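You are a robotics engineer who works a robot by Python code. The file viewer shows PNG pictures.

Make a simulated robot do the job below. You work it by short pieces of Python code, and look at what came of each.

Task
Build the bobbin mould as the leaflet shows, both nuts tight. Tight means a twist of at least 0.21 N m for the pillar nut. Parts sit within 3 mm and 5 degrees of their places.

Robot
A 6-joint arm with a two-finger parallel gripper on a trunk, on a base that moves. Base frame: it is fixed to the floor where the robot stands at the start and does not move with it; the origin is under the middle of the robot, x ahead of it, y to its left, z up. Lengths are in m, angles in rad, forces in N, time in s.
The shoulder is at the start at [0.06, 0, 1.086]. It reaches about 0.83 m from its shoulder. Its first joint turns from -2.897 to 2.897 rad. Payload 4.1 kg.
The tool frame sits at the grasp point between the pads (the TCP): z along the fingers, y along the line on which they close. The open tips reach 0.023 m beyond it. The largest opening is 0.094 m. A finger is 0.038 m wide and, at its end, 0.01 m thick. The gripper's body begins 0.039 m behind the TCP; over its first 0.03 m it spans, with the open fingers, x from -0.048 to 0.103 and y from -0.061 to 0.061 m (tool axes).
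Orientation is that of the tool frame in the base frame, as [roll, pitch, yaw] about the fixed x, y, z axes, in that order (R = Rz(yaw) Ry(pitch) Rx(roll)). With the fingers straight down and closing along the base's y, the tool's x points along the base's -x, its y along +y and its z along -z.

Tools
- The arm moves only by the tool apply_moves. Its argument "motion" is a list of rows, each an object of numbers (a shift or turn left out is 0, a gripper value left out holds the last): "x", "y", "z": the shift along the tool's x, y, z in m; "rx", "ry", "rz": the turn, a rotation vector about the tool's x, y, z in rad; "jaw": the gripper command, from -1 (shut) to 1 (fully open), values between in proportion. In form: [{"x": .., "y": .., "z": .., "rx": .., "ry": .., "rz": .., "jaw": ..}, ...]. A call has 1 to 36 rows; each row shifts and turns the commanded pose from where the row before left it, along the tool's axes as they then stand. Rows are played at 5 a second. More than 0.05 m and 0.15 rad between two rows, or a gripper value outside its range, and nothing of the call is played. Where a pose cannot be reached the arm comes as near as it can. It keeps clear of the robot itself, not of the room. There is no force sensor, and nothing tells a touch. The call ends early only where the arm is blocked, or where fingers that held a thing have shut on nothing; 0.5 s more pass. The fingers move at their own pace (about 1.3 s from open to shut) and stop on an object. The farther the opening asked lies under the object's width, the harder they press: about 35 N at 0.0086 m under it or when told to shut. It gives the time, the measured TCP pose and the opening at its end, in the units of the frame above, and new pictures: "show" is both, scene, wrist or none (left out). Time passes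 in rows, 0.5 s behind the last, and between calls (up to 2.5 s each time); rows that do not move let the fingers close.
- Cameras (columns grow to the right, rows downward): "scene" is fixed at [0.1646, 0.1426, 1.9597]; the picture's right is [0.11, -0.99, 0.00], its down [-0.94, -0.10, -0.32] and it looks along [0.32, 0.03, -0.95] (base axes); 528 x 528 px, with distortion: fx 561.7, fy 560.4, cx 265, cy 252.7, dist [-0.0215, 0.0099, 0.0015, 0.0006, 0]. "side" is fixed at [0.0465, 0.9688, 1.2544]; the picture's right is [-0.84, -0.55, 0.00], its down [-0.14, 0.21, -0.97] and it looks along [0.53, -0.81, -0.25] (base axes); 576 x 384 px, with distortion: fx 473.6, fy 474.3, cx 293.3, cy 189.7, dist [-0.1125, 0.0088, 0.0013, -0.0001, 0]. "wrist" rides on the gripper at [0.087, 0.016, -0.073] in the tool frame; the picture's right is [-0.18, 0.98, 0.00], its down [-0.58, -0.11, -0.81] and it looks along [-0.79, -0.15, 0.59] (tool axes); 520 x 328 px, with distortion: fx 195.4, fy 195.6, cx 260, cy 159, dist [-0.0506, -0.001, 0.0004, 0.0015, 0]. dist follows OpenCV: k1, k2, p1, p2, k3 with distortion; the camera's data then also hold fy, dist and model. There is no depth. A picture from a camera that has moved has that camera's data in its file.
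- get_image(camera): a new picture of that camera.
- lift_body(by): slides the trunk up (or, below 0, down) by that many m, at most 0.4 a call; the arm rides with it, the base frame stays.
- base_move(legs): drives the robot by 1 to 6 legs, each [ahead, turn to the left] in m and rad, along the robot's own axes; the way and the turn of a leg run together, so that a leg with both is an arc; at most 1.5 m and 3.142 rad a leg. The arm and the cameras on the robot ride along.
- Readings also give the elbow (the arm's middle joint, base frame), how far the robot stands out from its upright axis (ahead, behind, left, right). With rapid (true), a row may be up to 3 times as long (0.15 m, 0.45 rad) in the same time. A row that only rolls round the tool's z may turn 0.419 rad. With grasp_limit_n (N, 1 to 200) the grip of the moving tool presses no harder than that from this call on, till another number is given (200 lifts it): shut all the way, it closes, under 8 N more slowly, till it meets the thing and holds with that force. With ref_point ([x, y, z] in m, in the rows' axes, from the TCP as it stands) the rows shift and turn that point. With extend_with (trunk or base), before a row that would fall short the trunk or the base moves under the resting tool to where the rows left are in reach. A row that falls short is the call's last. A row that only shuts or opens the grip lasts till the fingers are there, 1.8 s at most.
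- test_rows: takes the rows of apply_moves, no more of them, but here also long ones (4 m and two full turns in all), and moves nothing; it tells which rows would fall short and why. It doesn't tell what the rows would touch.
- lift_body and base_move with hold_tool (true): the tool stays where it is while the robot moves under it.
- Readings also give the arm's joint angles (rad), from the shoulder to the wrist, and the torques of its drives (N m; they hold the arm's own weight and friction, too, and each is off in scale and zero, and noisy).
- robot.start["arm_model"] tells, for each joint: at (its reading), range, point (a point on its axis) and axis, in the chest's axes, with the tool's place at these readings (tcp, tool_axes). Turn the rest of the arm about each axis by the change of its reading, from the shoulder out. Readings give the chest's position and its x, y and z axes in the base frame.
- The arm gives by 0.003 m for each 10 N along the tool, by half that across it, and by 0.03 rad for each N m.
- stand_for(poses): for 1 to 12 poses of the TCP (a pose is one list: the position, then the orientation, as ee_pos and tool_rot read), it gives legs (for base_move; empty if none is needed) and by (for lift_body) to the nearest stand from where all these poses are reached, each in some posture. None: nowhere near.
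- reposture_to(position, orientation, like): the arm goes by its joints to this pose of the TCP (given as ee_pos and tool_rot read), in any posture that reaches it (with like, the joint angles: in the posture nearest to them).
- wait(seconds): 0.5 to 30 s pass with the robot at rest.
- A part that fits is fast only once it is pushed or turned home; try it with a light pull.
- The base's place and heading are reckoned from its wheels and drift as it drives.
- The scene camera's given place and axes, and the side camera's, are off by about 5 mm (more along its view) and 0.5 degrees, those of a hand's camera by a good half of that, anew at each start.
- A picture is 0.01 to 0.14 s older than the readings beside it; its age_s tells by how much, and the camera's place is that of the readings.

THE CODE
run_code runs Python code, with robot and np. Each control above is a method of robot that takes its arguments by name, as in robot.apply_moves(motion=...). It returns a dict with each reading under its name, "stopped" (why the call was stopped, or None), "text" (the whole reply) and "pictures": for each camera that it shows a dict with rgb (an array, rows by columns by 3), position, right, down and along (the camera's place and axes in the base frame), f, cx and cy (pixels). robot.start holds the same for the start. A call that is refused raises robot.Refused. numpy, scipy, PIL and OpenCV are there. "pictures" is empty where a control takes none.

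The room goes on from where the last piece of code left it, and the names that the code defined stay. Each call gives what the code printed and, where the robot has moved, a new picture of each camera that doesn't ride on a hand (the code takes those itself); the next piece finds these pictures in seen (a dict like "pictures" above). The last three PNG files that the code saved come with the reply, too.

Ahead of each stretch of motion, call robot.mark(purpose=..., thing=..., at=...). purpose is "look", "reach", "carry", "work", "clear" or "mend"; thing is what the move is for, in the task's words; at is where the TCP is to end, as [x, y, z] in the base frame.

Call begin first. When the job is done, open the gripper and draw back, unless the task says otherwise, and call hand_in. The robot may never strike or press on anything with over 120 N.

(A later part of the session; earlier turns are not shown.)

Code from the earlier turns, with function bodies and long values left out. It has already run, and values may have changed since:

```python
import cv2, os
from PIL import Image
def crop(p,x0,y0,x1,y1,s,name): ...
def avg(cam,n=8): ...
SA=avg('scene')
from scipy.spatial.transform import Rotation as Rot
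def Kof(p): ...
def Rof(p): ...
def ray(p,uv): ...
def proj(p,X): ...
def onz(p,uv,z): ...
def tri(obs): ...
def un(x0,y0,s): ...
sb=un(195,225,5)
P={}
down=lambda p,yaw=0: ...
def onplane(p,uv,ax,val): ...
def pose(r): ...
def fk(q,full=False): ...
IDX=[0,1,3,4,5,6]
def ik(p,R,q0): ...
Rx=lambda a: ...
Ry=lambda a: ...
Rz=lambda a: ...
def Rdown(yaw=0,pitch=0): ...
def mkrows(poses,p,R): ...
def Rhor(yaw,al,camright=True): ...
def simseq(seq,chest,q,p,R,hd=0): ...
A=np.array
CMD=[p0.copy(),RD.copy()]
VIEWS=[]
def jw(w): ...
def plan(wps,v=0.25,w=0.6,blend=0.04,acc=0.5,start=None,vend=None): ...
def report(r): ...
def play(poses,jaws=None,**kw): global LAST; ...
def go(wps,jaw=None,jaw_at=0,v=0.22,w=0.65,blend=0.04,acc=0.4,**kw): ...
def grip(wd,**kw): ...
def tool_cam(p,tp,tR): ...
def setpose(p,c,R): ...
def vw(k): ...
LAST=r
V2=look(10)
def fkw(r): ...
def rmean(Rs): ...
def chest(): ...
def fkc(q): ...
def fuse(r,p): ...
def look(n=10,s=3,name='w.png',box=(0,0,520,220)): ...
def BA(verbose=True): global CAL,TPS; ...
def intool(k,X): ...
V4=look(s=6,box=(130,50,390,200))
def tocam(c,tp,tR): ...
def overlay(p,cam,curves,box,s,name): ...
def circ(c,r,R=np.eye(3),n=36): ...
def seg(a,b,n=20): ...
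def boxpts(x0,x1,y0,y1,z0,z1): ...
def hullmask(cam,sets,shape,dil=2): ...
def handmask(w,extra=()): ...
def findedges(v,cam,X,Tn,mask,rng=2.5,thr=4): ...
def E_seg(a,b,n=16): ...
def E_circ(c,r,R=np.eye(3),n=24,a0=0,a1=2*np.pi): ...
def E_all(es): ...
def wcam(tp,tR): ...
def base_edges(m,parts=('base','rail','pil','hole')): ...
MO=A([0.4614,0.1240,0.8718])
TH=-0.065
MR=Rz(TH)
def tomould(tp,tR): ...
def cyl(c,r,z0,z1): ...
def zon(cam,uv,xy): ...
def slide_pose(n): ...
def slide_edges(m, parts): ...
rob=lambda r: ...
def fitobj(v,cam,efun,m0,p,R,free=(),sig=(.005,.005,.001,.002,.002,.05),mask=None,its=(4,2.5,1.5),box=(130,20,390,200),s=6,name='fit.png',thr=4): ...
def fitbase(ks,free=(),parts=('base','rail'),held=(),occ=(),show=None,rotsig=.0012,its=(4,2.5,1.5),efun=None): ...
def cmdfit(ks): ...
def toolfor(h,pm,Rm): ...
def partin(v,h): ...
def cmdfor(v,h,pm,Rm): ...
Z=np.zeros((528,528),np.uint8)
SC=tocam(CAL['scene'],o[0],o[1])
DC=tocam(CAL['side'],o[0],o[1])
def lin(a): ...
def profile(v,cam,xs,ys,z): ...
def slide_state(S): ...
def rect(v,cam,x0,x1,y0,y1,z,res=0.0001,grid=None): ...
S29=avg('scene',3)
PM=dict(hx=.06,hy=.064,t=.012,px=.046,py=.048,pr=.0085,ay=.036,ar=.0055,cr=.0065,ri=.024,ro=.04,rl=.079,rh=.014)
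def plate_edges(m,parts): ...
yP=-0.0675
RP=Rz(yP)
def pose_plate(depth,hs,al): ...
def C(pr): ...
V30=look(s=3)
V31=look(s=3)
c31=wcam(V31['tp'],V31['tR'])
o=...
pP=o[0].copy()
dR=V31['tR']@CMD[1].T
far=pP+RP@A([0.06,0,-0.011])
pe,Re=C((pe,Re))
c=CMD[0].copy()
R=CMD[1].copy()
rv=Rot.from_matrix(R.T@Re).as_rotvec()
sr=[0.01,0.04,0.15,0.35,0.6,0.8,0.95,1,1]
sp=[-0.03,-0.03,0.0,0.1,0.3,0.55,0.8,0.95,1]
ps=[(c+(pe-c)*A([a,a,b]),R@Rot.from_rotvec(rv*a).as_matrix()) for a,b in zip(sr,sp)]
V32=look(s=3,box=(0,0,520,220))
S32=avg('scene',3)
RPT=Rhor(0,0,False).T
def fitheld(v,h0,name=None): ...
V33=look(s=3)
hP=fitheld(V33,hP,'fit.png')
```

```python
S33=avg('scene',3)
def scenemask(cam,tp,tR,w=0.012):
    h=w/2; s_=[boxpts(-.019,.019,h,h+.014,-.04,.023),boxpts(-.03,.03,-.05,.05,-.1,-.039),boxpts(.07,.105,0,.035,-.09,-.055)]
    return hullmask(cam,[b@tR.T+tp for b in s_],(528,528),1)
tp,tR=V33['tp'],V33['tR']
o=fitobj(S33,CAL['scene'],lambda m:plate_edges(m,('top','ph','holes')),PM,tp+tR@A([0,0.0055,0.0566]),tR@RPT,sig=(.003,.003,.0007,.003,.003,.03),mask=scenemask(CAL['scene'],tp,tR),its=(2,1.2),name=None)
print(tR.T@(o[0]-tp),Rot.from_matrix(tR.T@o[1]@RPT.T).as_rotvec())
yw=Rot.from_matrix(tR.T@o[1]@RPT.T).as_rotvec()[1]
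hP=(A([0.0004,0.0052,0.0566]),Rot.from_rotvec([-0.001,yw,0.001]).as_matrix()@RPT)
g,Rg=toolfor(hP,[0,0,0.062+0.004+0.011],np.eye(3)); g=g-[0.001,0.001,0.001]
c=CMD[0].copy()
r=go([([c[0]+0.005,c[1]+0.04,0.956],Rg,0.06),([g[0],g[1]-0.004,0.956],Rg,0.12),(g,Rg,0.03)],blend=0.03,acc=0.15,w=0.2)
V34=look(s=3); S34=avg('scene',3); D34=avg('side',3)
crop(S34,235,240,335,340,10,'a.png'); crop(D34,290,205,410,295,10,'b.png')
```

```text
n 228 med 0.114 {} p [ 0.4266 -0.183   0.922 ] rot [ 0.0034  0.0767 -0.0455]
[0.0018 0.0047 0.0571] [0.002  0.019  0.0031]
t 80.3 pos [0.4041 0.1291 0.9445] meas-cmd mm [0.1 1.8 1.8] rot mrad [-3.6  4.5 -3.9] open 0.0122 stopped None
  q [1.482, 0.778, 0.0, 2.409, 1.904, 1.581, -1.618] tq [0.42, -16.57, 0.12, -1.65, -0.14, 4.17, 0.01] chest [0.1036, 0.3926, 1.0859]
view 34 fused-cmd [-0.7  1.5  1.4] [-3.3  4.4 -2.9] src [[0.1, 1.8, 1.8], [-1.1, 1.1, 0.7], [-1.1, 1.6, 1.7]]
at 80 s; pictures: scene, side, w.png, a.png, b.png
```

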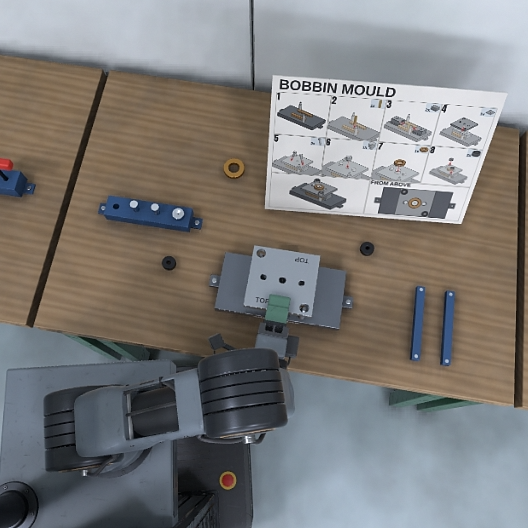

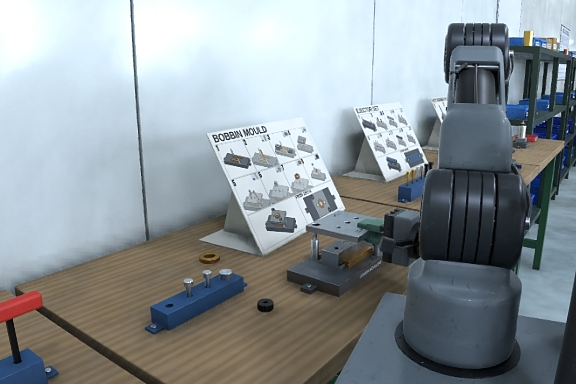

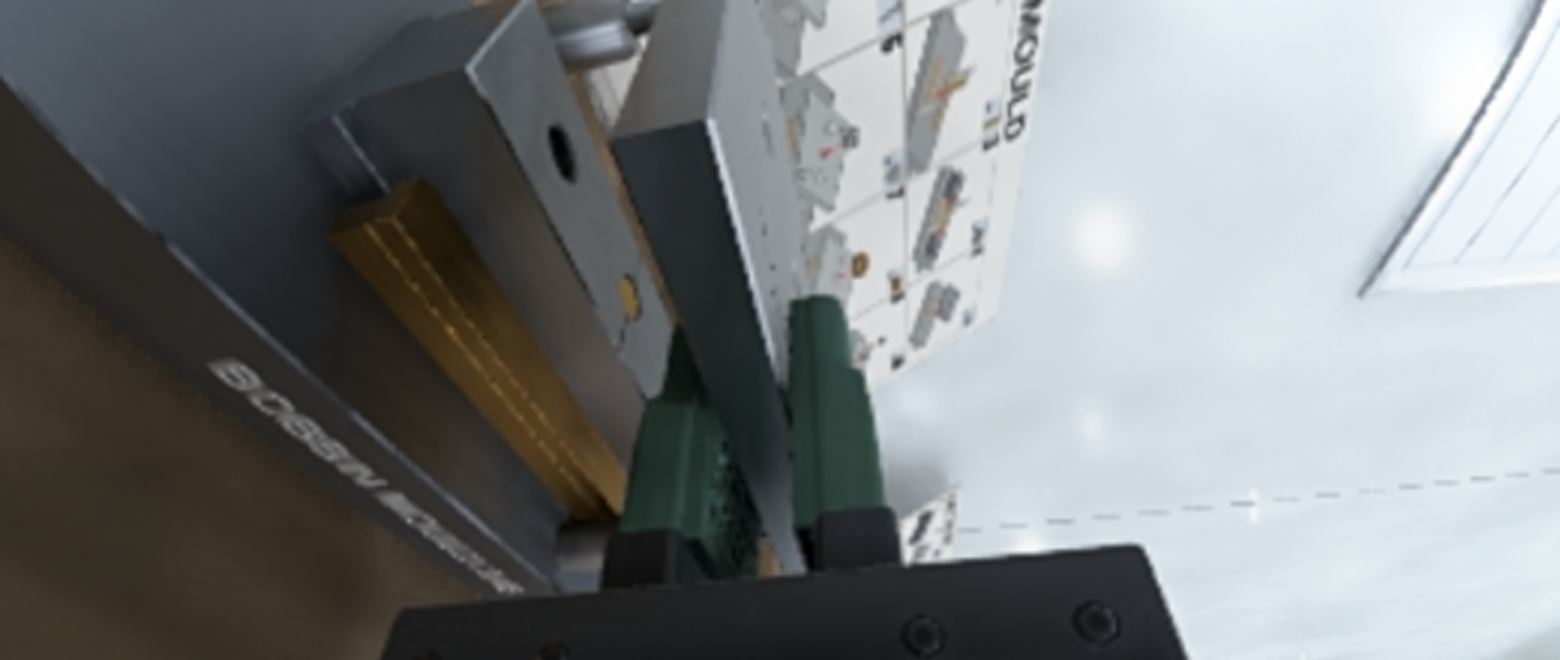

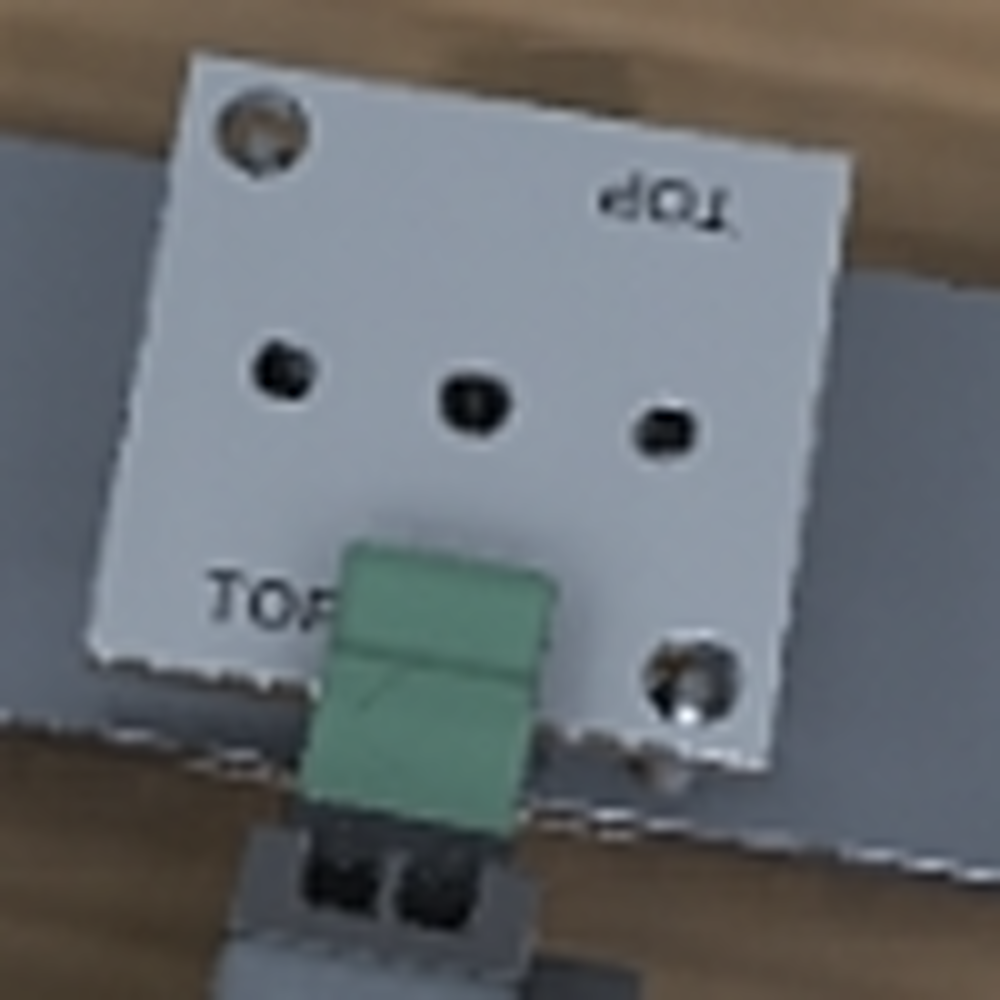

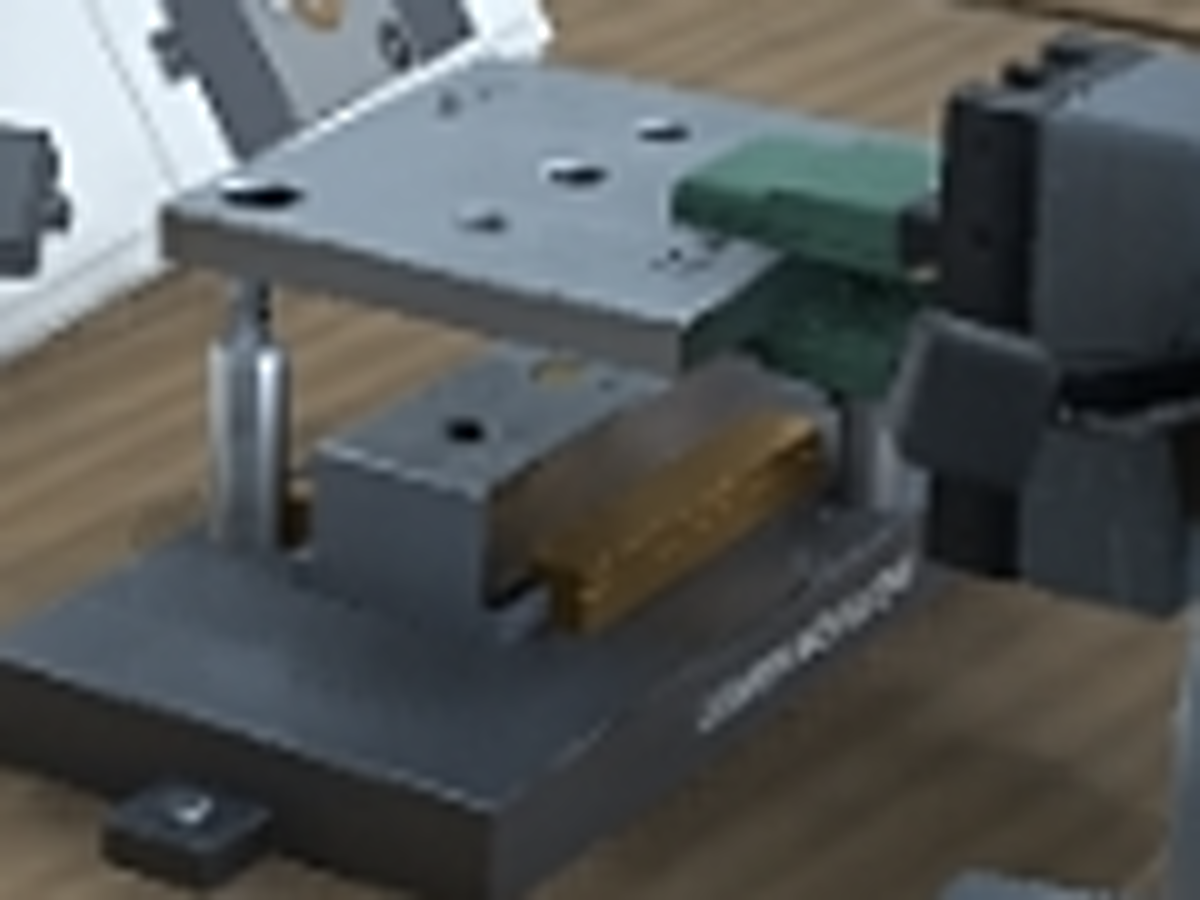

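```python
def front_edges(m):
    H=.032
    return E_all([E_seg([-.06,-.05,0],[-.06,.12,0],40),E_seg([-.06,-.03,-.022],[-.06,.1,-.022],30),E_seg([-.036,-.03,0],[-.036,.05,0],25),E_seg([-.02,-.02,.0142],[-.02,.044,.0142],20),
      E_seg([-.02,0,H],[-.02,.0637,H],20),E_seg([-.02,.0637,H],[.02,.0637,H],14),E_seg([.02,0,H],[.02,.0637,H],20),E_seg([-.02,.0637,.009],[-.02,.0637,H],10),E_seg([-.036,.05,0],[-.027,.05,0],6),E_seg([-.036,.05,0],[-.036,.05,.014],6),E_circ([0,0,H],.0055,n=12)])
def plate_in_mould(k,S,D):
    v=VIEWS[k]
    h=fitobj(v,CAL['T'],lambda m:plate_edges(m,('top','fb','lb')),PM,*hP[:2],sig=(.001,.001,.001,.01,.002,.01),its=(3,1.5),name=None)
    fitbase([k],efun=front_edges,held=[boxpts(-.06,.06,-.064,.064,-.011,0)@h[1].T+h[0]],show=k)
    pm,Rm=partin(v,h); print('wrist:',pm*1e3,Rot.from_matrix(Rm).as_rotvec()*1e3)
    o=fitobj(S,SC,lambda m:plate_edges(m,('top','holes')),PM,pm,Rm,sig=(.003,.003,.0002,.001,.001,.03),mask=scenemask(SC,*v['m']),its=(2,1.2),name=None)
    print('scene:',o[0]*1e3,Rot.from_matrix(o[1]).as_rotvec()*1e3)
    overlay(D,DC,[plate_edges(PM,('top','lb','ph'))[0]@o[1].T+o[0],circ([.046,.048,.044],.0075)],(290,205,410,295),8,'b.png')
    return (pm,Rm),o
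a,b=plate_in_mould(34,S34,D34)
print('pillars by scene',onz(SC,sb(331,152),.062),onz(SC,sb(541,422),.062))
```

```text
n 54 med 0.128 {} p [0.0005 0.005  0.0569] rot [-1.7845 -1.5519  0.2174]
n 140 med res px 0.337 {}
34 tool in mould mm [-57.61   0.77  69.89] corr [ 0.7 -0.3 -2.4 -1.2 -0.7  1.6]
wrist: [-0.676   0.1171 74.6512] [-2.0868  0.4486 -1.7638]
n 180 med 0.1 {} p [-0.0011  0.      0.0746] rot [-0.0021  0.0006 -0.0066]
scene: [-1.1434  0.05   74.6222] [-2.0596  0.6299 -6.5585]
pillars by scene [0.0449 0.0477 0.062 ] [-0.0474 -0.0469  0.062 ]
at 80 s; pictures: fit.png, b.png
```

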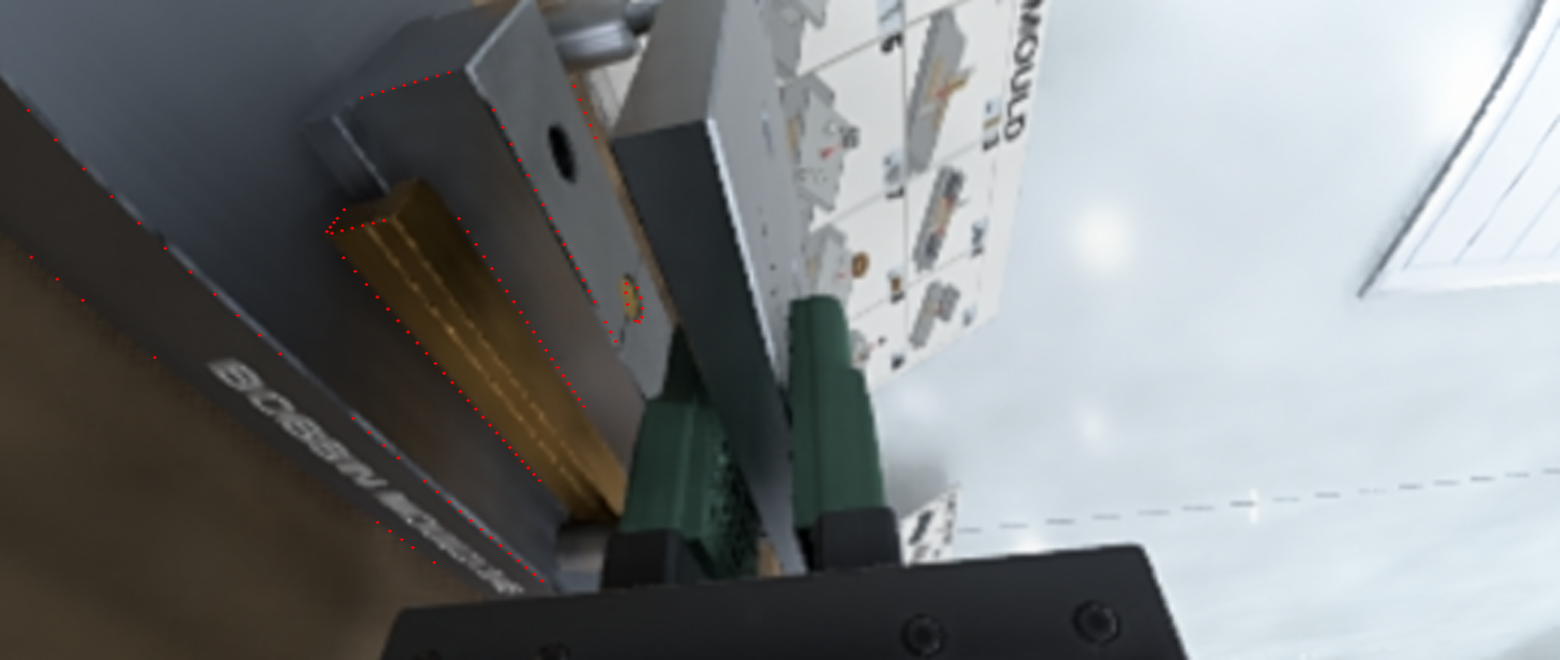

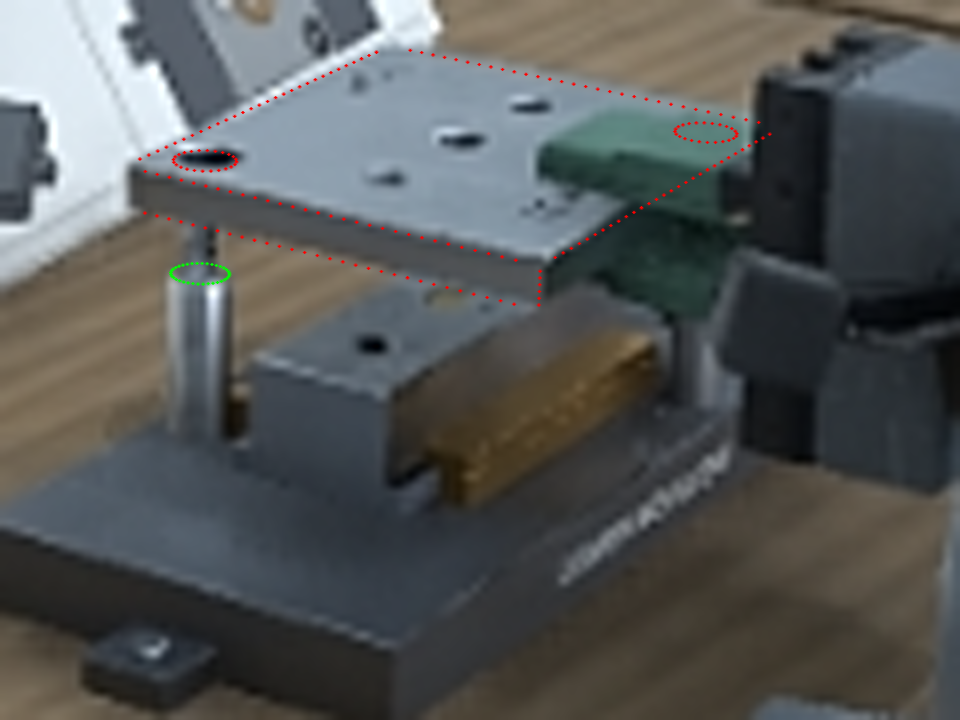

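```python
def nudge(v,h,dp,drot):
    """command for a shift dp and a turn drot (mould axes) about the held part's origin"""
    Rr=MR@Rot.from_rotvec(drot).as_matrix()@MR.T; c,R=CMD; o=c+R@h[0]
    return o+MR@A(dp,float)+Rr@(c-o),Rr@R
r=go([(*nudge(V34,hP,[0.0008,0,-0.0175],[0.002,-0.001,0.005]),0.025)])
V35=look(s=3); S35=avg('scene',3); D35=avg('side',3)
a,b=plate_in_mould(35,S35,D35)
```

```text
t 81.6 pos [0.4059 0.128  0.9265] meas-cmd mm [1.2 1.  1.4] rot mrad [-1.9  1.3  0.2] open 0.0122 stopped None
  q [1.478, 0.846, 0.0, 2.374, 1.901, 1.595, -1.646] tq [0.78, -16.89, -0.03, -1.29, -0.31, 4.25, 0.0] chest [0.1035, 0.3926, 1.0859]
view 35 fused-cmd [0.5 1.4 1.5] [-1.4  1.5 -0.7] src [[1.2, 1.0, 1.4], [0.8, 1.4, 1.0], [-0.3, 1.7, 2.2]]
n 57 med 0.115 {} p [0.0004 0.0049 0.0571] rot [-1.7404 -1.5519  0.1738]
n 86 med res px 0.351 {}
35 tool in mould mm [-55.59   0.84  52.91] corr [ 0.7  0.1 -1.9 -0.  -0.6 -0.1]
wrist: [ 1.554   0.4079 57.7824] [ 3.617  -2.4946  3.9102]
n 180 med 0.101 {} p [0.0007 0.0007 0.0578] rot [ 0.0037 -0.0024  0.0015]
scene: [ 0.7053  0.7323 57.7613] [ 3.6813 -2.4335  1.5187]
at 82 s; pictures: scene, side, w.png, fit.png, b.png
```

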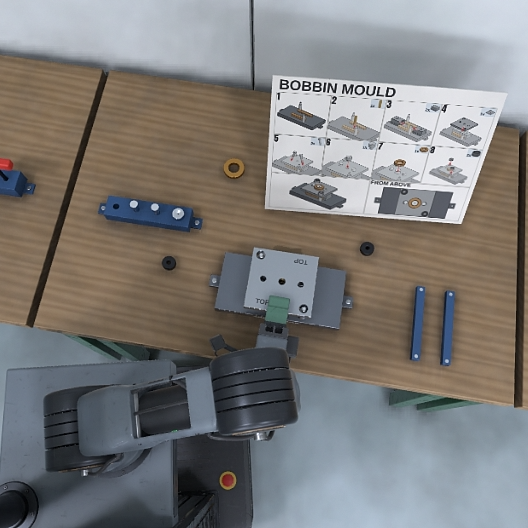

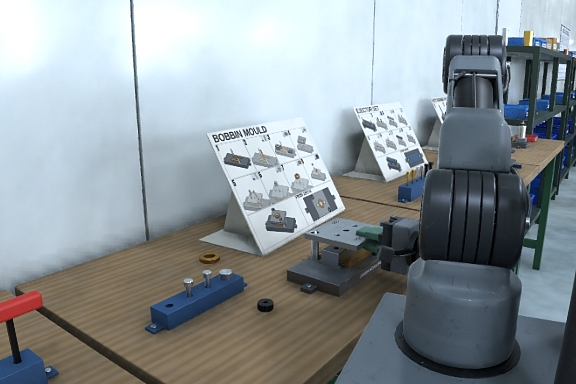

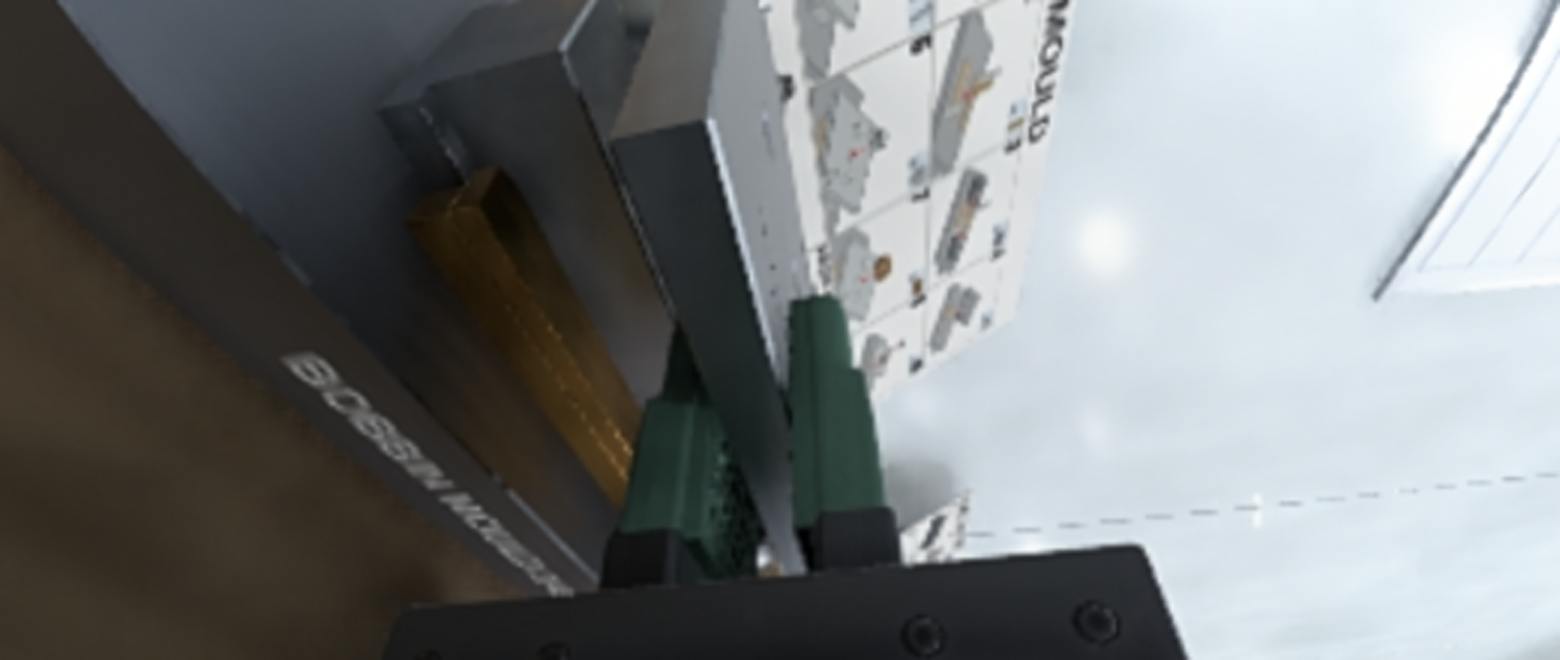

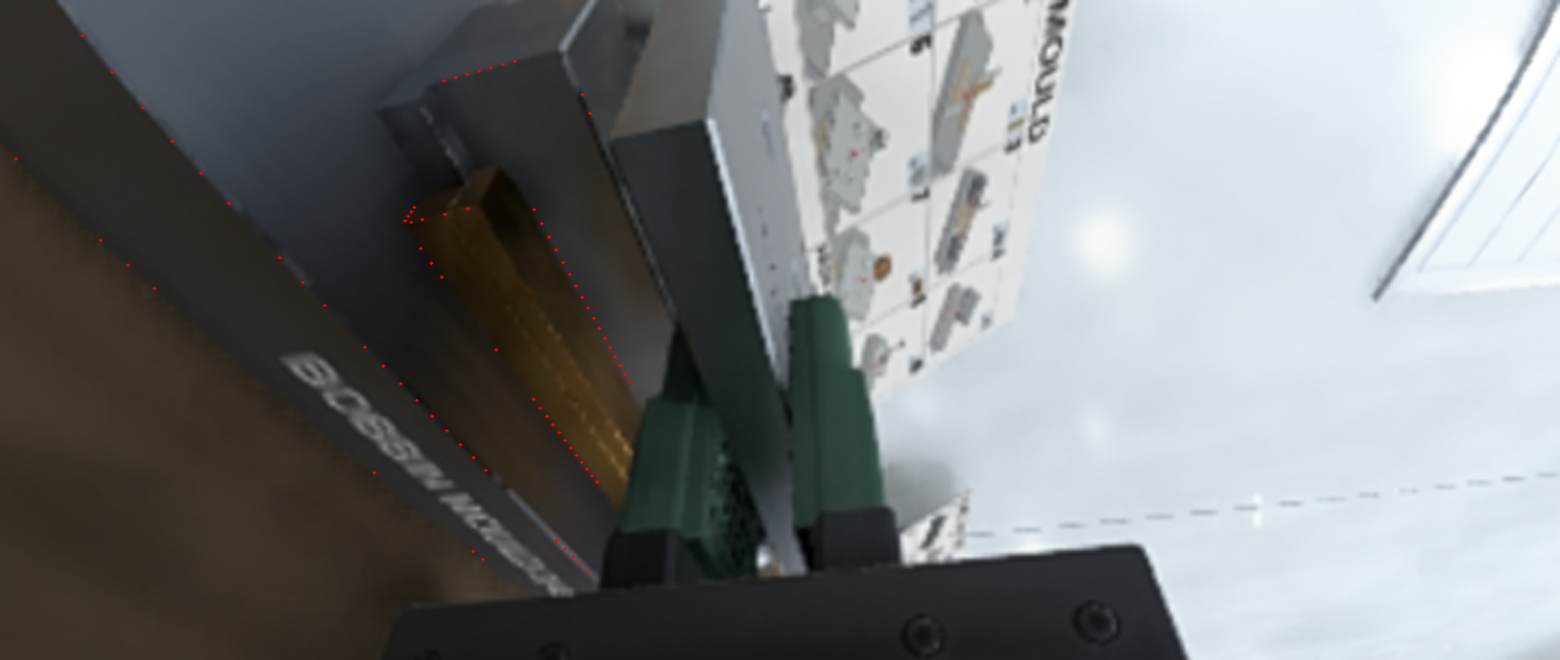

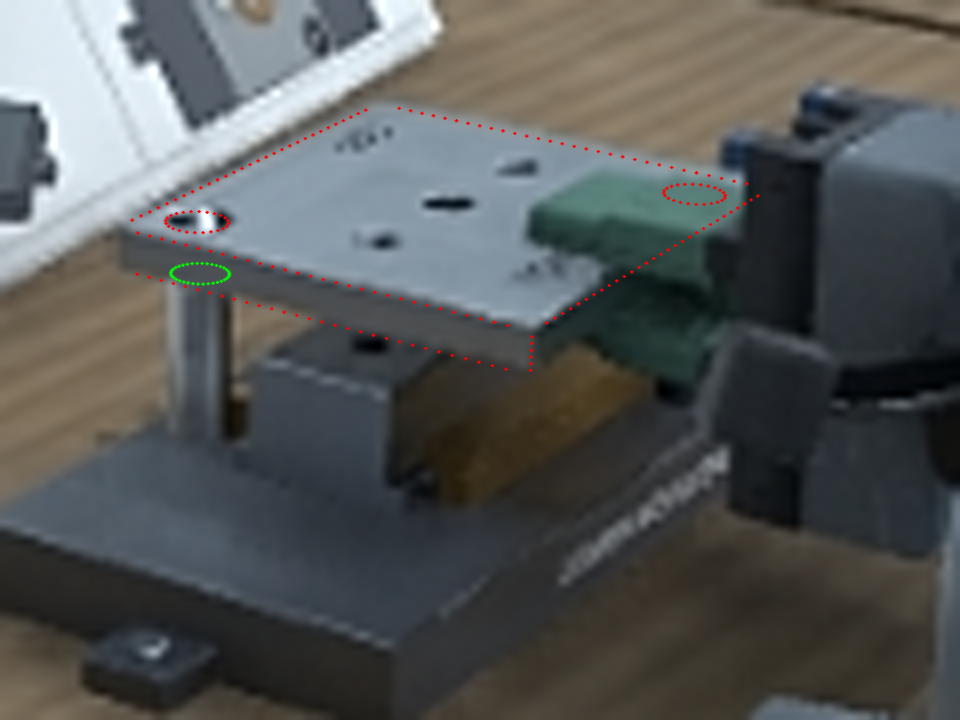

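```python
a_=nudge(V35,hP,[-0.0009,-0.00055,-0.0012],[-0.002,0.001,-0.002])
r=go([(*a_,0.008),(a_[0]-[0,0,0.0058],a_[1],0.012)],blend=0.001)
V36=look(s=3); S36=avg('scene',3); D36=avg('side',3)
a,b=plate_in_mould(36,S36,D36); os.remove('w.png'); os.remove('fit.png')
```

```text
t 82.8 pos [0.4046 0.1272 0.9213] meas-cmd mm [0.8 0.6 3.1] rot mrad [-0.1 -1.8 -2.8] open 0.0122 stopped None
  q [1.478, 0.871, 0.0, 2.361, 1.901, 1.602, -1.656] tq [0.33, -16.77, 0.0, -1.02, -0.32, 4.17, 0.0] chest [0.1035, 0.3926, 1.086]
view 36 fused-cmd [1.  1.2 2.6] [ 0.6 -1.7 -1.2] src [[0.8, 0.6, 3.1], [1.4, 1.3, 1.6], [0.7, 1.7, 3.1]]
n 60 med 0.148 {} p [0.0005 0.005  0.057 ] rot [-1.7678 -1.5514  0.2016]
n 72 med res px 0.127 {}
36 tool in mould mm [-55.54  -0.02  46.03] corr [ 1.2 -0.2 -2.9 -0.4 -0.2  0.3]
wrist: [ 1.5007 -0.5083 51.0442] [ 3.9383 -4.7646  2.1984]
n 181 med 0.099 {} p [-0.     -0.      0.0511] rot [ 0.004  -0.0048 -0.0035]
scene: [-0.0171 -0.0292 51.058 ] [ 3.9724 -4.78   -3.4999]
at 83 s; pictures: scene, side, b.png
```

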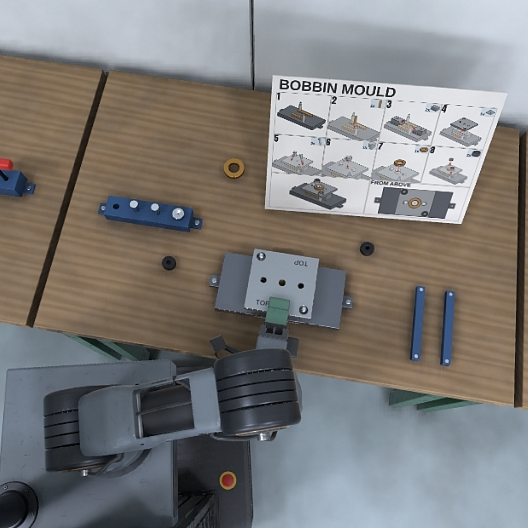

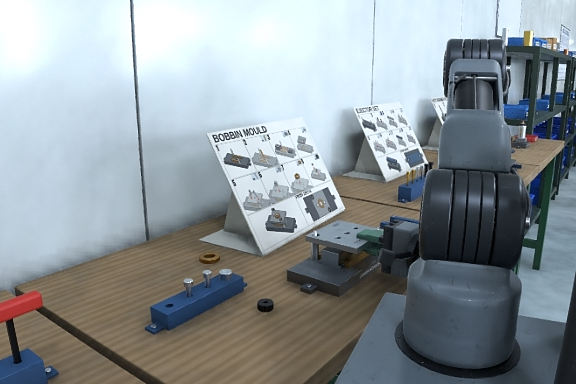

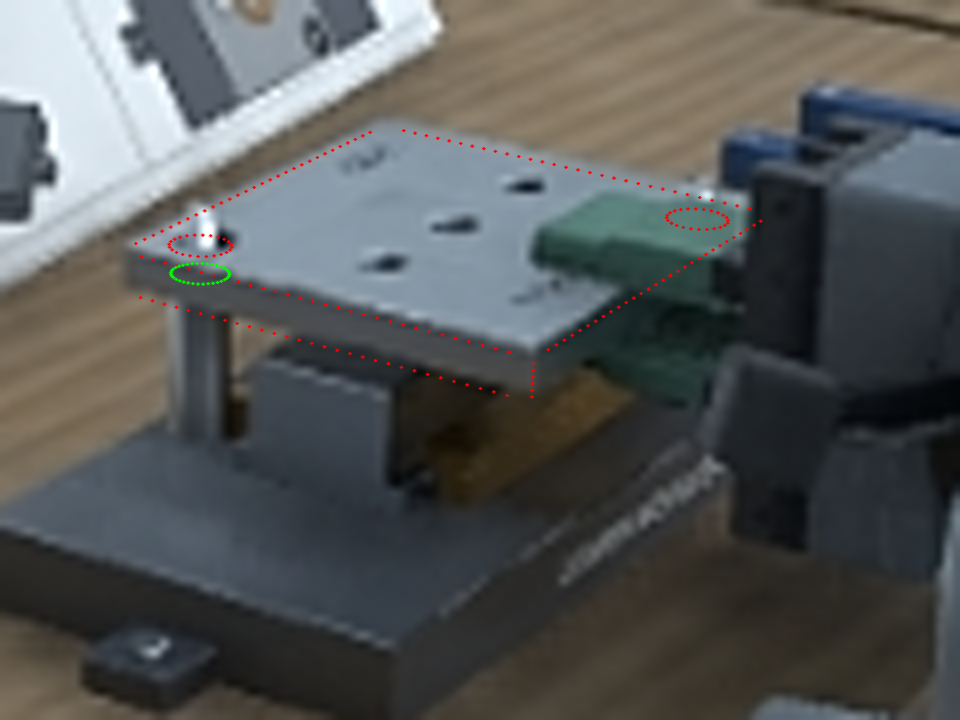

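```python
r=go([(*nudge(V36,hP,[0,0,-0.009],[-0.002,0.002,0.001]),0.015)])
V37=look(s=3); S37=avg('scene',3); D37=avg('side',3)
a,b=plate_in_mould(37,S37,D37); os.remove('fit.png')
```

```text
t 83.8 pos [0.4052 0.1281 0.9119] meas-cmd mm [1.4 1.5 2.6] rot mrad [ 1.6 -4.9 -2.8] open 0.0122 stopped None
  q [1.478, 0.908, 0.0, 2.342, 1.902, 1.609, -1.674] tq [1.69, -13.89, 0.13, -0.42, -0.46, 2.65, -0.1] chest [0.1037, 0.3927, 1.0861]
view 37 fused-cmd [1.2 1.2 2.5] [ 1.6 -5.3 -2.7] src [[1.4, 1.5, 2.6], [1.5, 0.7, 2.6], [0.8, 1.3, 2.3]]
n 61 med 0.118 {} p [0.0003 0.0049 0.0576] rot [-1.7584 -1.5517  0.1915]
n 68 med res px 0.205 {}
37 tool in mould mm [-54.92  -0.06  36.97] corr [ 1.6 -0.1 -3.   0.1 -0.   0. ]
wrist: [ 2.6489 -0.8025 41.9931] [ 2.9358 -5.8086  1.1519]
n 180 med 0.1 {} p [ 0.0005 -0.0002  0.042 ] rot [ 0.003  -0.0058 -0.0015]
scene: [ 0.516  -0.1568 42.0039] [ 2.976  -5.8287 -1.5221]
at 84 s; pictures: scene, side, w.png, b.png
```

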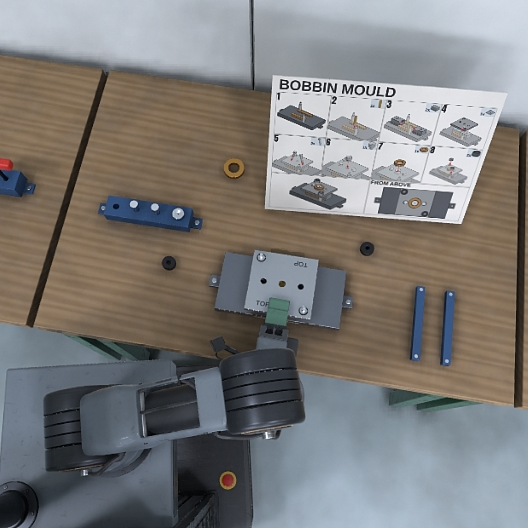

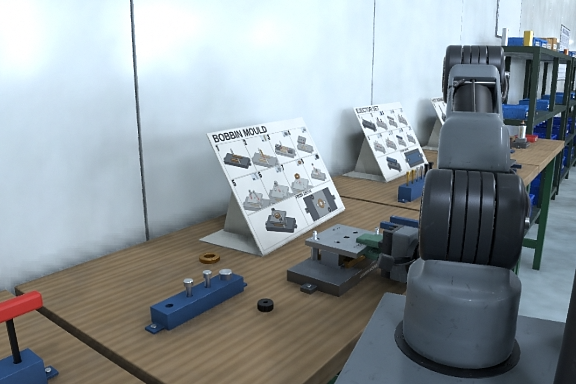

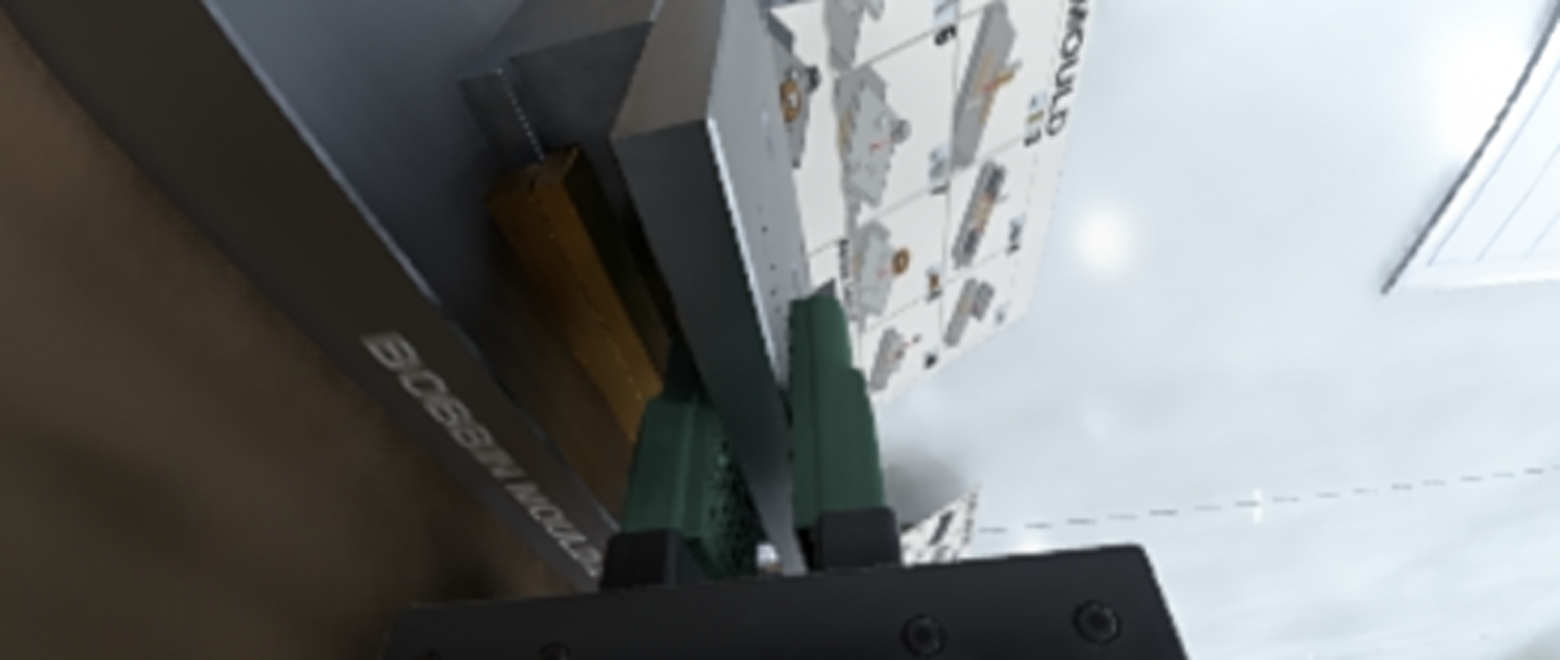

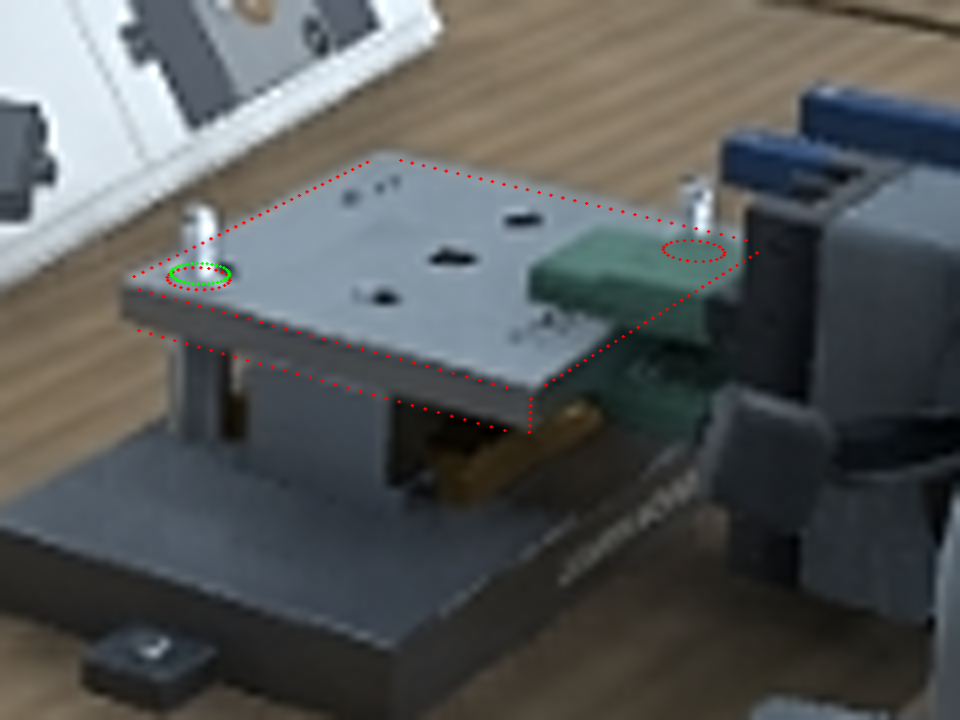

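```python
o=fitobj(S29,SC,lambda m:E_all([E_circ([0,g*m['a'],0],m['r'],np.diag([1,1.05,1])) for g in(1,-1)]),dict(a=.0395,r=.0055),A([0,0,.032]),np.eye(3),free=('a','r'),mask=Z,its=(1.5,1.2),sig=(.002,.002,.0001,.001,.001,.02),name=None)
for S_,z in((S36,.052),(S37,.044),(S34,.076)):
    o=fitobj(S_,SC,lambda m:E_all([E_circ([0,g*m['a'],0],m['r'],np.diag([1,1.05,1])) for g in(1,-1)]),dict(a=.036,r=.0055),A([0,0,z]),np.eye(3),free=('a','r'),mask=Z,its=(1.5,1.2),sig=(.002,.002,.0001,.001,.001,.02),name=None)
LC={n:tri([(CAL['scene'],a),(CAL['side'],b)])[0] for n,a,b in [('TL',(273,75.5),(206.5,132.5)),('TR',(507.5,93),(302.5,118.5)),('BR',(461.5,224),(345,208.5)),('BL',(264.5,208.5),(262.5,256.5))]}
eu=(LC['TR']-LC['TL']+LC['BR']-LC['BL']); eu/=np.linalg.norm(eu); ev=(LC['BL']-LC['TL']+LC['BR']-LC['TR']); ev-=eu*(ev@eu); ev/=np.linalg.norm(ev)
def leaf(v,cam,u0,u1,v0,v1,res=0.00012):
    U,Vv=np.meshgrid(np.arange(u0,u1,res),np.arange(v0,v1,res)); X=LC['TL']+U[...,None]*eu+Vv[...,None]*ev
    uv=proj(cam,X.reshape(-1,3)).reshape(*U.shape,2).astype(np.float32); return cv2.remap(v['rgb'],uv[...,0],uv[...,1],cv2.INTER_CUBIC)
Image.fromarray(np.hstack([leaf(SA,CAL['scene'],.005,.105,.12,.21,.00013),leaf(V2,CAL[2],.005,.105,.12,.21,.00013)])).save('a.png')
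crop(V4,125,105,225,175,12,'b.png'); print(P['ap1'],P['ap2'],P['hold_c2'],LC)
```

```text
n 48 med 0.029 {'a': 39.12, 'r': 5.04} p [0.0001 0.     0.032 ] rot [0.     0.     0.0007]
n 48 med 0.025 {'a': 36.24, 'r': 5.15} p [-0.0003 -0.0001  0.052 ] rot [ 0.    -0.    -0.003]
n 48 med 0.086 {'a': 36.25, 'r': 5.12} p [ 0.0001 -0.0004  0.044 ] rot [ 0.     -0.      0.0016]
n 48 med 0.105 {'a': 36.16, 'r': 4.98} p [-0.0015 -0.      0.076 ] rot [ 0.      0.     -0.0048]
[0.6023 0.439  0.9069] [0.5998 0.3946 0.9068] [0.5848 0.5059 0.8788] {'TL': array([0.7895, 0.1751, 1.1133]), 'TR': array([ 0.7978, -0.2453,  1.1068]), 'BR': array([ 0.6472, -0.2465,  0.8509]), 'BL': array([0.6409, 0.1739, 0.8491])}
at 84 s; pictures: a.png, b.png
```

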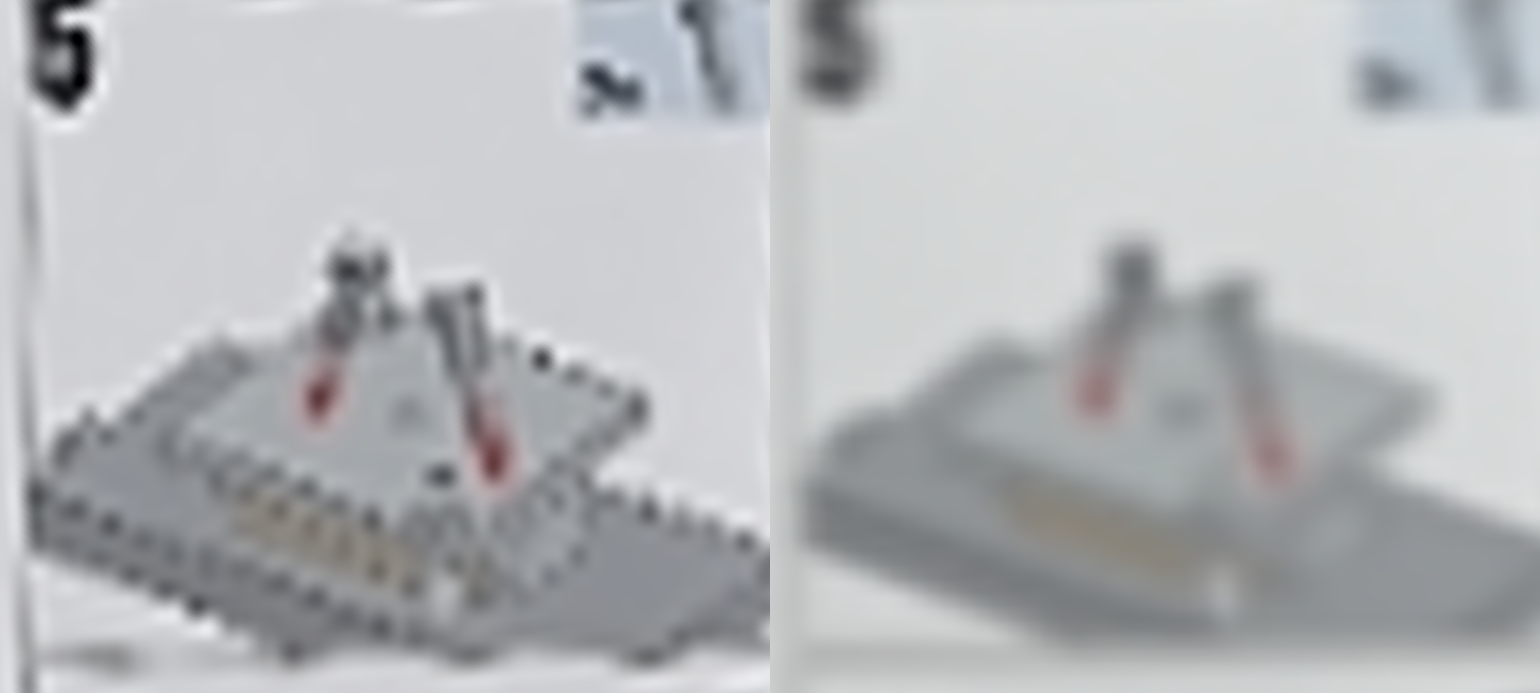

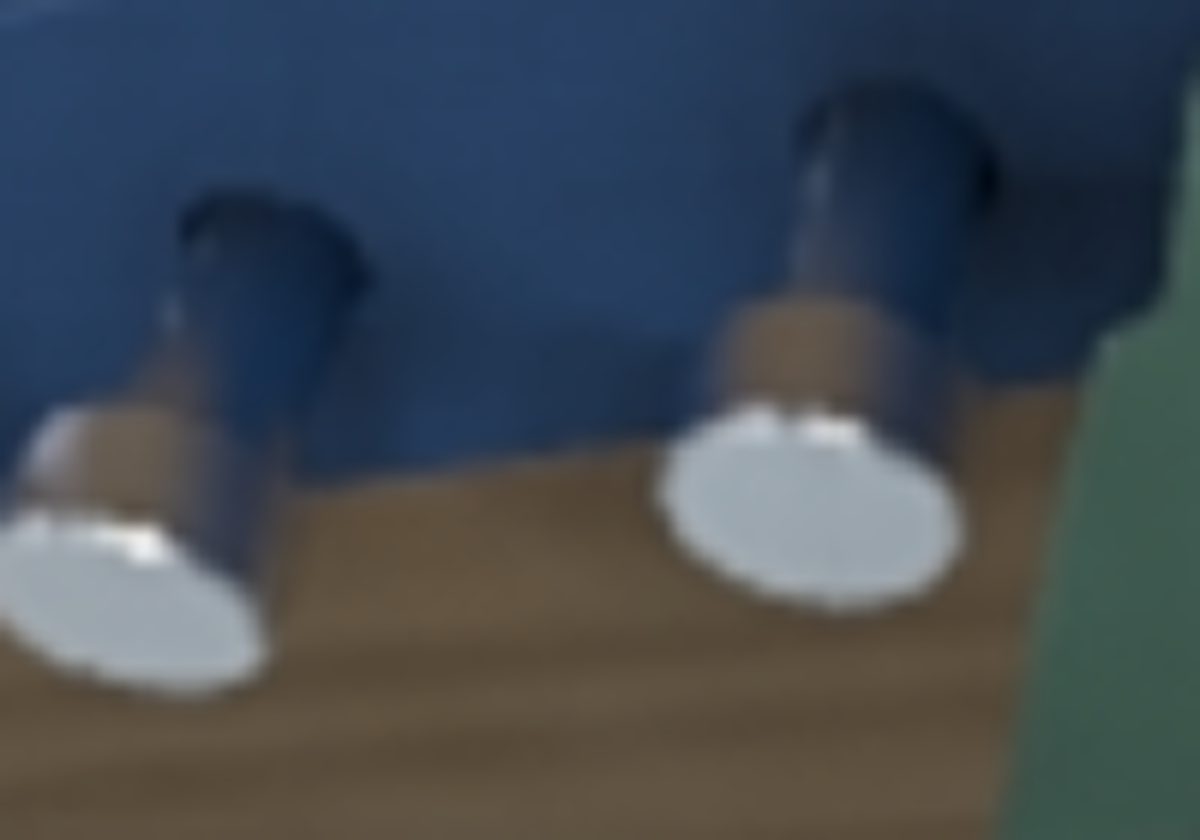

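```python
robot.mark(purpose='clear',thing='top plate',at=(CMD[0]+MR@A([-0.04,0,0])).tolist())
c=CMD[0]+[-0.0003,0,-0.0004]; R=CMD[1].copy()
r=play([(c,R),(c,R)],[None,jw(0.018)])
ANG=np.radians(15.3); YW=TH-np.pi/2
def pinpick(top,side,xh):
    R=Rdown(YW,side*ANG); return top-R@A([xh,0,0.015]),R
g,Rg=pinpick(P['ap2'],-1,0.007)
wps=[(c+MR@A([-0.036,0,0]),R,0.05),(c+MR@A([-0.043,-0.005,0.02]),Rhor(TH,0.1,False),0.08),([0.39,0.115,0.99],Rhor(TH,0.6,False),0.15),([0.50,0.22,1.01],Rhor(TH,1.3,False)),(g+[0,0,0.06],Rg),(g+[0,0,0.02],Rg,0.08)]
ps=plan(wps,0.2,0.6,0.02,0.4); print(len(ps))
q=A(LAST['joint angles']); cc,CC=chest(); Q=[]
for p_,R_ in ps:
    q,e=ik(CC.T@(p_-cc),CC.T@R_,q); Q.append(q[IDX])
Q=A(Q); print(Q.min(0),Q.max(0),np.abs(np.diff(Q,axis=0)).max(0))
print(np.round([MR.T@(p_+R_@A([0,-0.009,0.023])-MO)*1e3 for p_,R_ in ps[:14]]))
```

```text
t 85.6 pos [0.4029 0.1255 0.9105] meas-cmd mm [-0.6 -1.1  1.6] rot mrad [-0.7  3.3 -1.9] open 0.0181 stopped None
  q [1.485, 0.911, 0.0, 2.339, 1.895, 1.6, -1.676] tq [0.67, -12.47, 0.1, 0.05, -0.12, 1.13, 0.03] chest [0.1031, 0.3929, 1.086]
23
[ 0.3058  0.0759  1.8809  0.2261  0.4373 -1.6976] [1.6363 0.9142 2.4708 1.8706 1.6012 1.2435] [0.131  0.1377 0.0809 0.3767 0.1462 0.4644]
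[[-42.  -2.  28.]
 [-51.  -2.  28.]
 [-61.  -2.  28.]
 [-72.  -3.  32.]
 [-77.  -6.  45.]
 [-73.  -8.  58.]
 [-68. -10.  70.]
 [-63. -11.  82.]
 [-57. -11.  93.]
 [-46.  -0.  99.]
 [-32.  18. 101.]
 [-17.  37. 104.]
 [ -3.  56. 106.]
 [ 11.  74. 109.]]
at 86 s; pictures: scene, side
```

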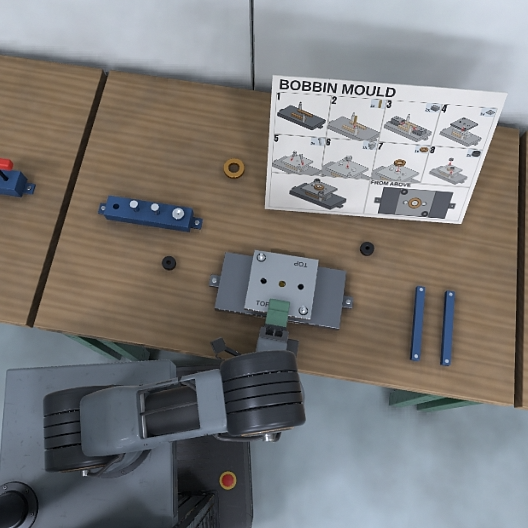

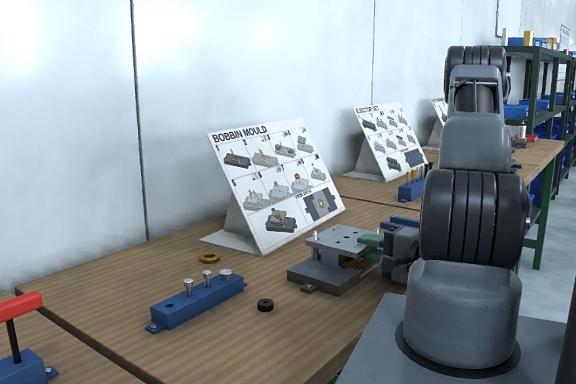

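```python
wps[3]=(*wps[3],0.13)
robot.mark(purpose='reach',thing='first angle pin',at=g.tolist())
r=go(wps,jaw=0.032,jaw_at=0.45,v=0.2,w=0.6,blend=0.02)
V38=look(s=3); S38=avg('scene',3); D38=avg('side',3)
crop(V38,200,50,320,170,9,'a.png'); crop(D38,290,205,410,295,8,'b.png')
o=fitobj(S38,SC,lambda m:plate_edges(m,('top','holes')),PM,A([0,0,.044]),np.eye(3),sig=(.003,.003,.0002,.001,.001,.03),mask=Z,its=(2,1.2),name=None)
```

```text
t 90.5 pos [0.6004 0.3844 0.94  ] meas-cmd mm [1.3 0.5 0.6] rot mrad [0.2 3.5 0.2] open 0.032 stopped None
  q [0.304, 0.531, 0.0, 1.88, 0.377, 0.792, 1.216] tq [0.81, -14.27, 0.2, -5.09, 0.37, 0.05, -0.02] chest [0.1031, 0.3931, 1.086]
view 38 fused-cmd [1.6 0.5 0. ] [ 0.5  3.  -0.1] src [[1.3, 0.5, 0.6], [1.9, 0.6, -0.7], [1.7, 0.4, 0.2]]
n 192 med 0.102 {} p [-0.0003 -0.0002  0.044 ] rot [ 0.     -0.0003 -0.0029]
at 91 s; pictures: scene, side, w.png, a.png, b.png
```

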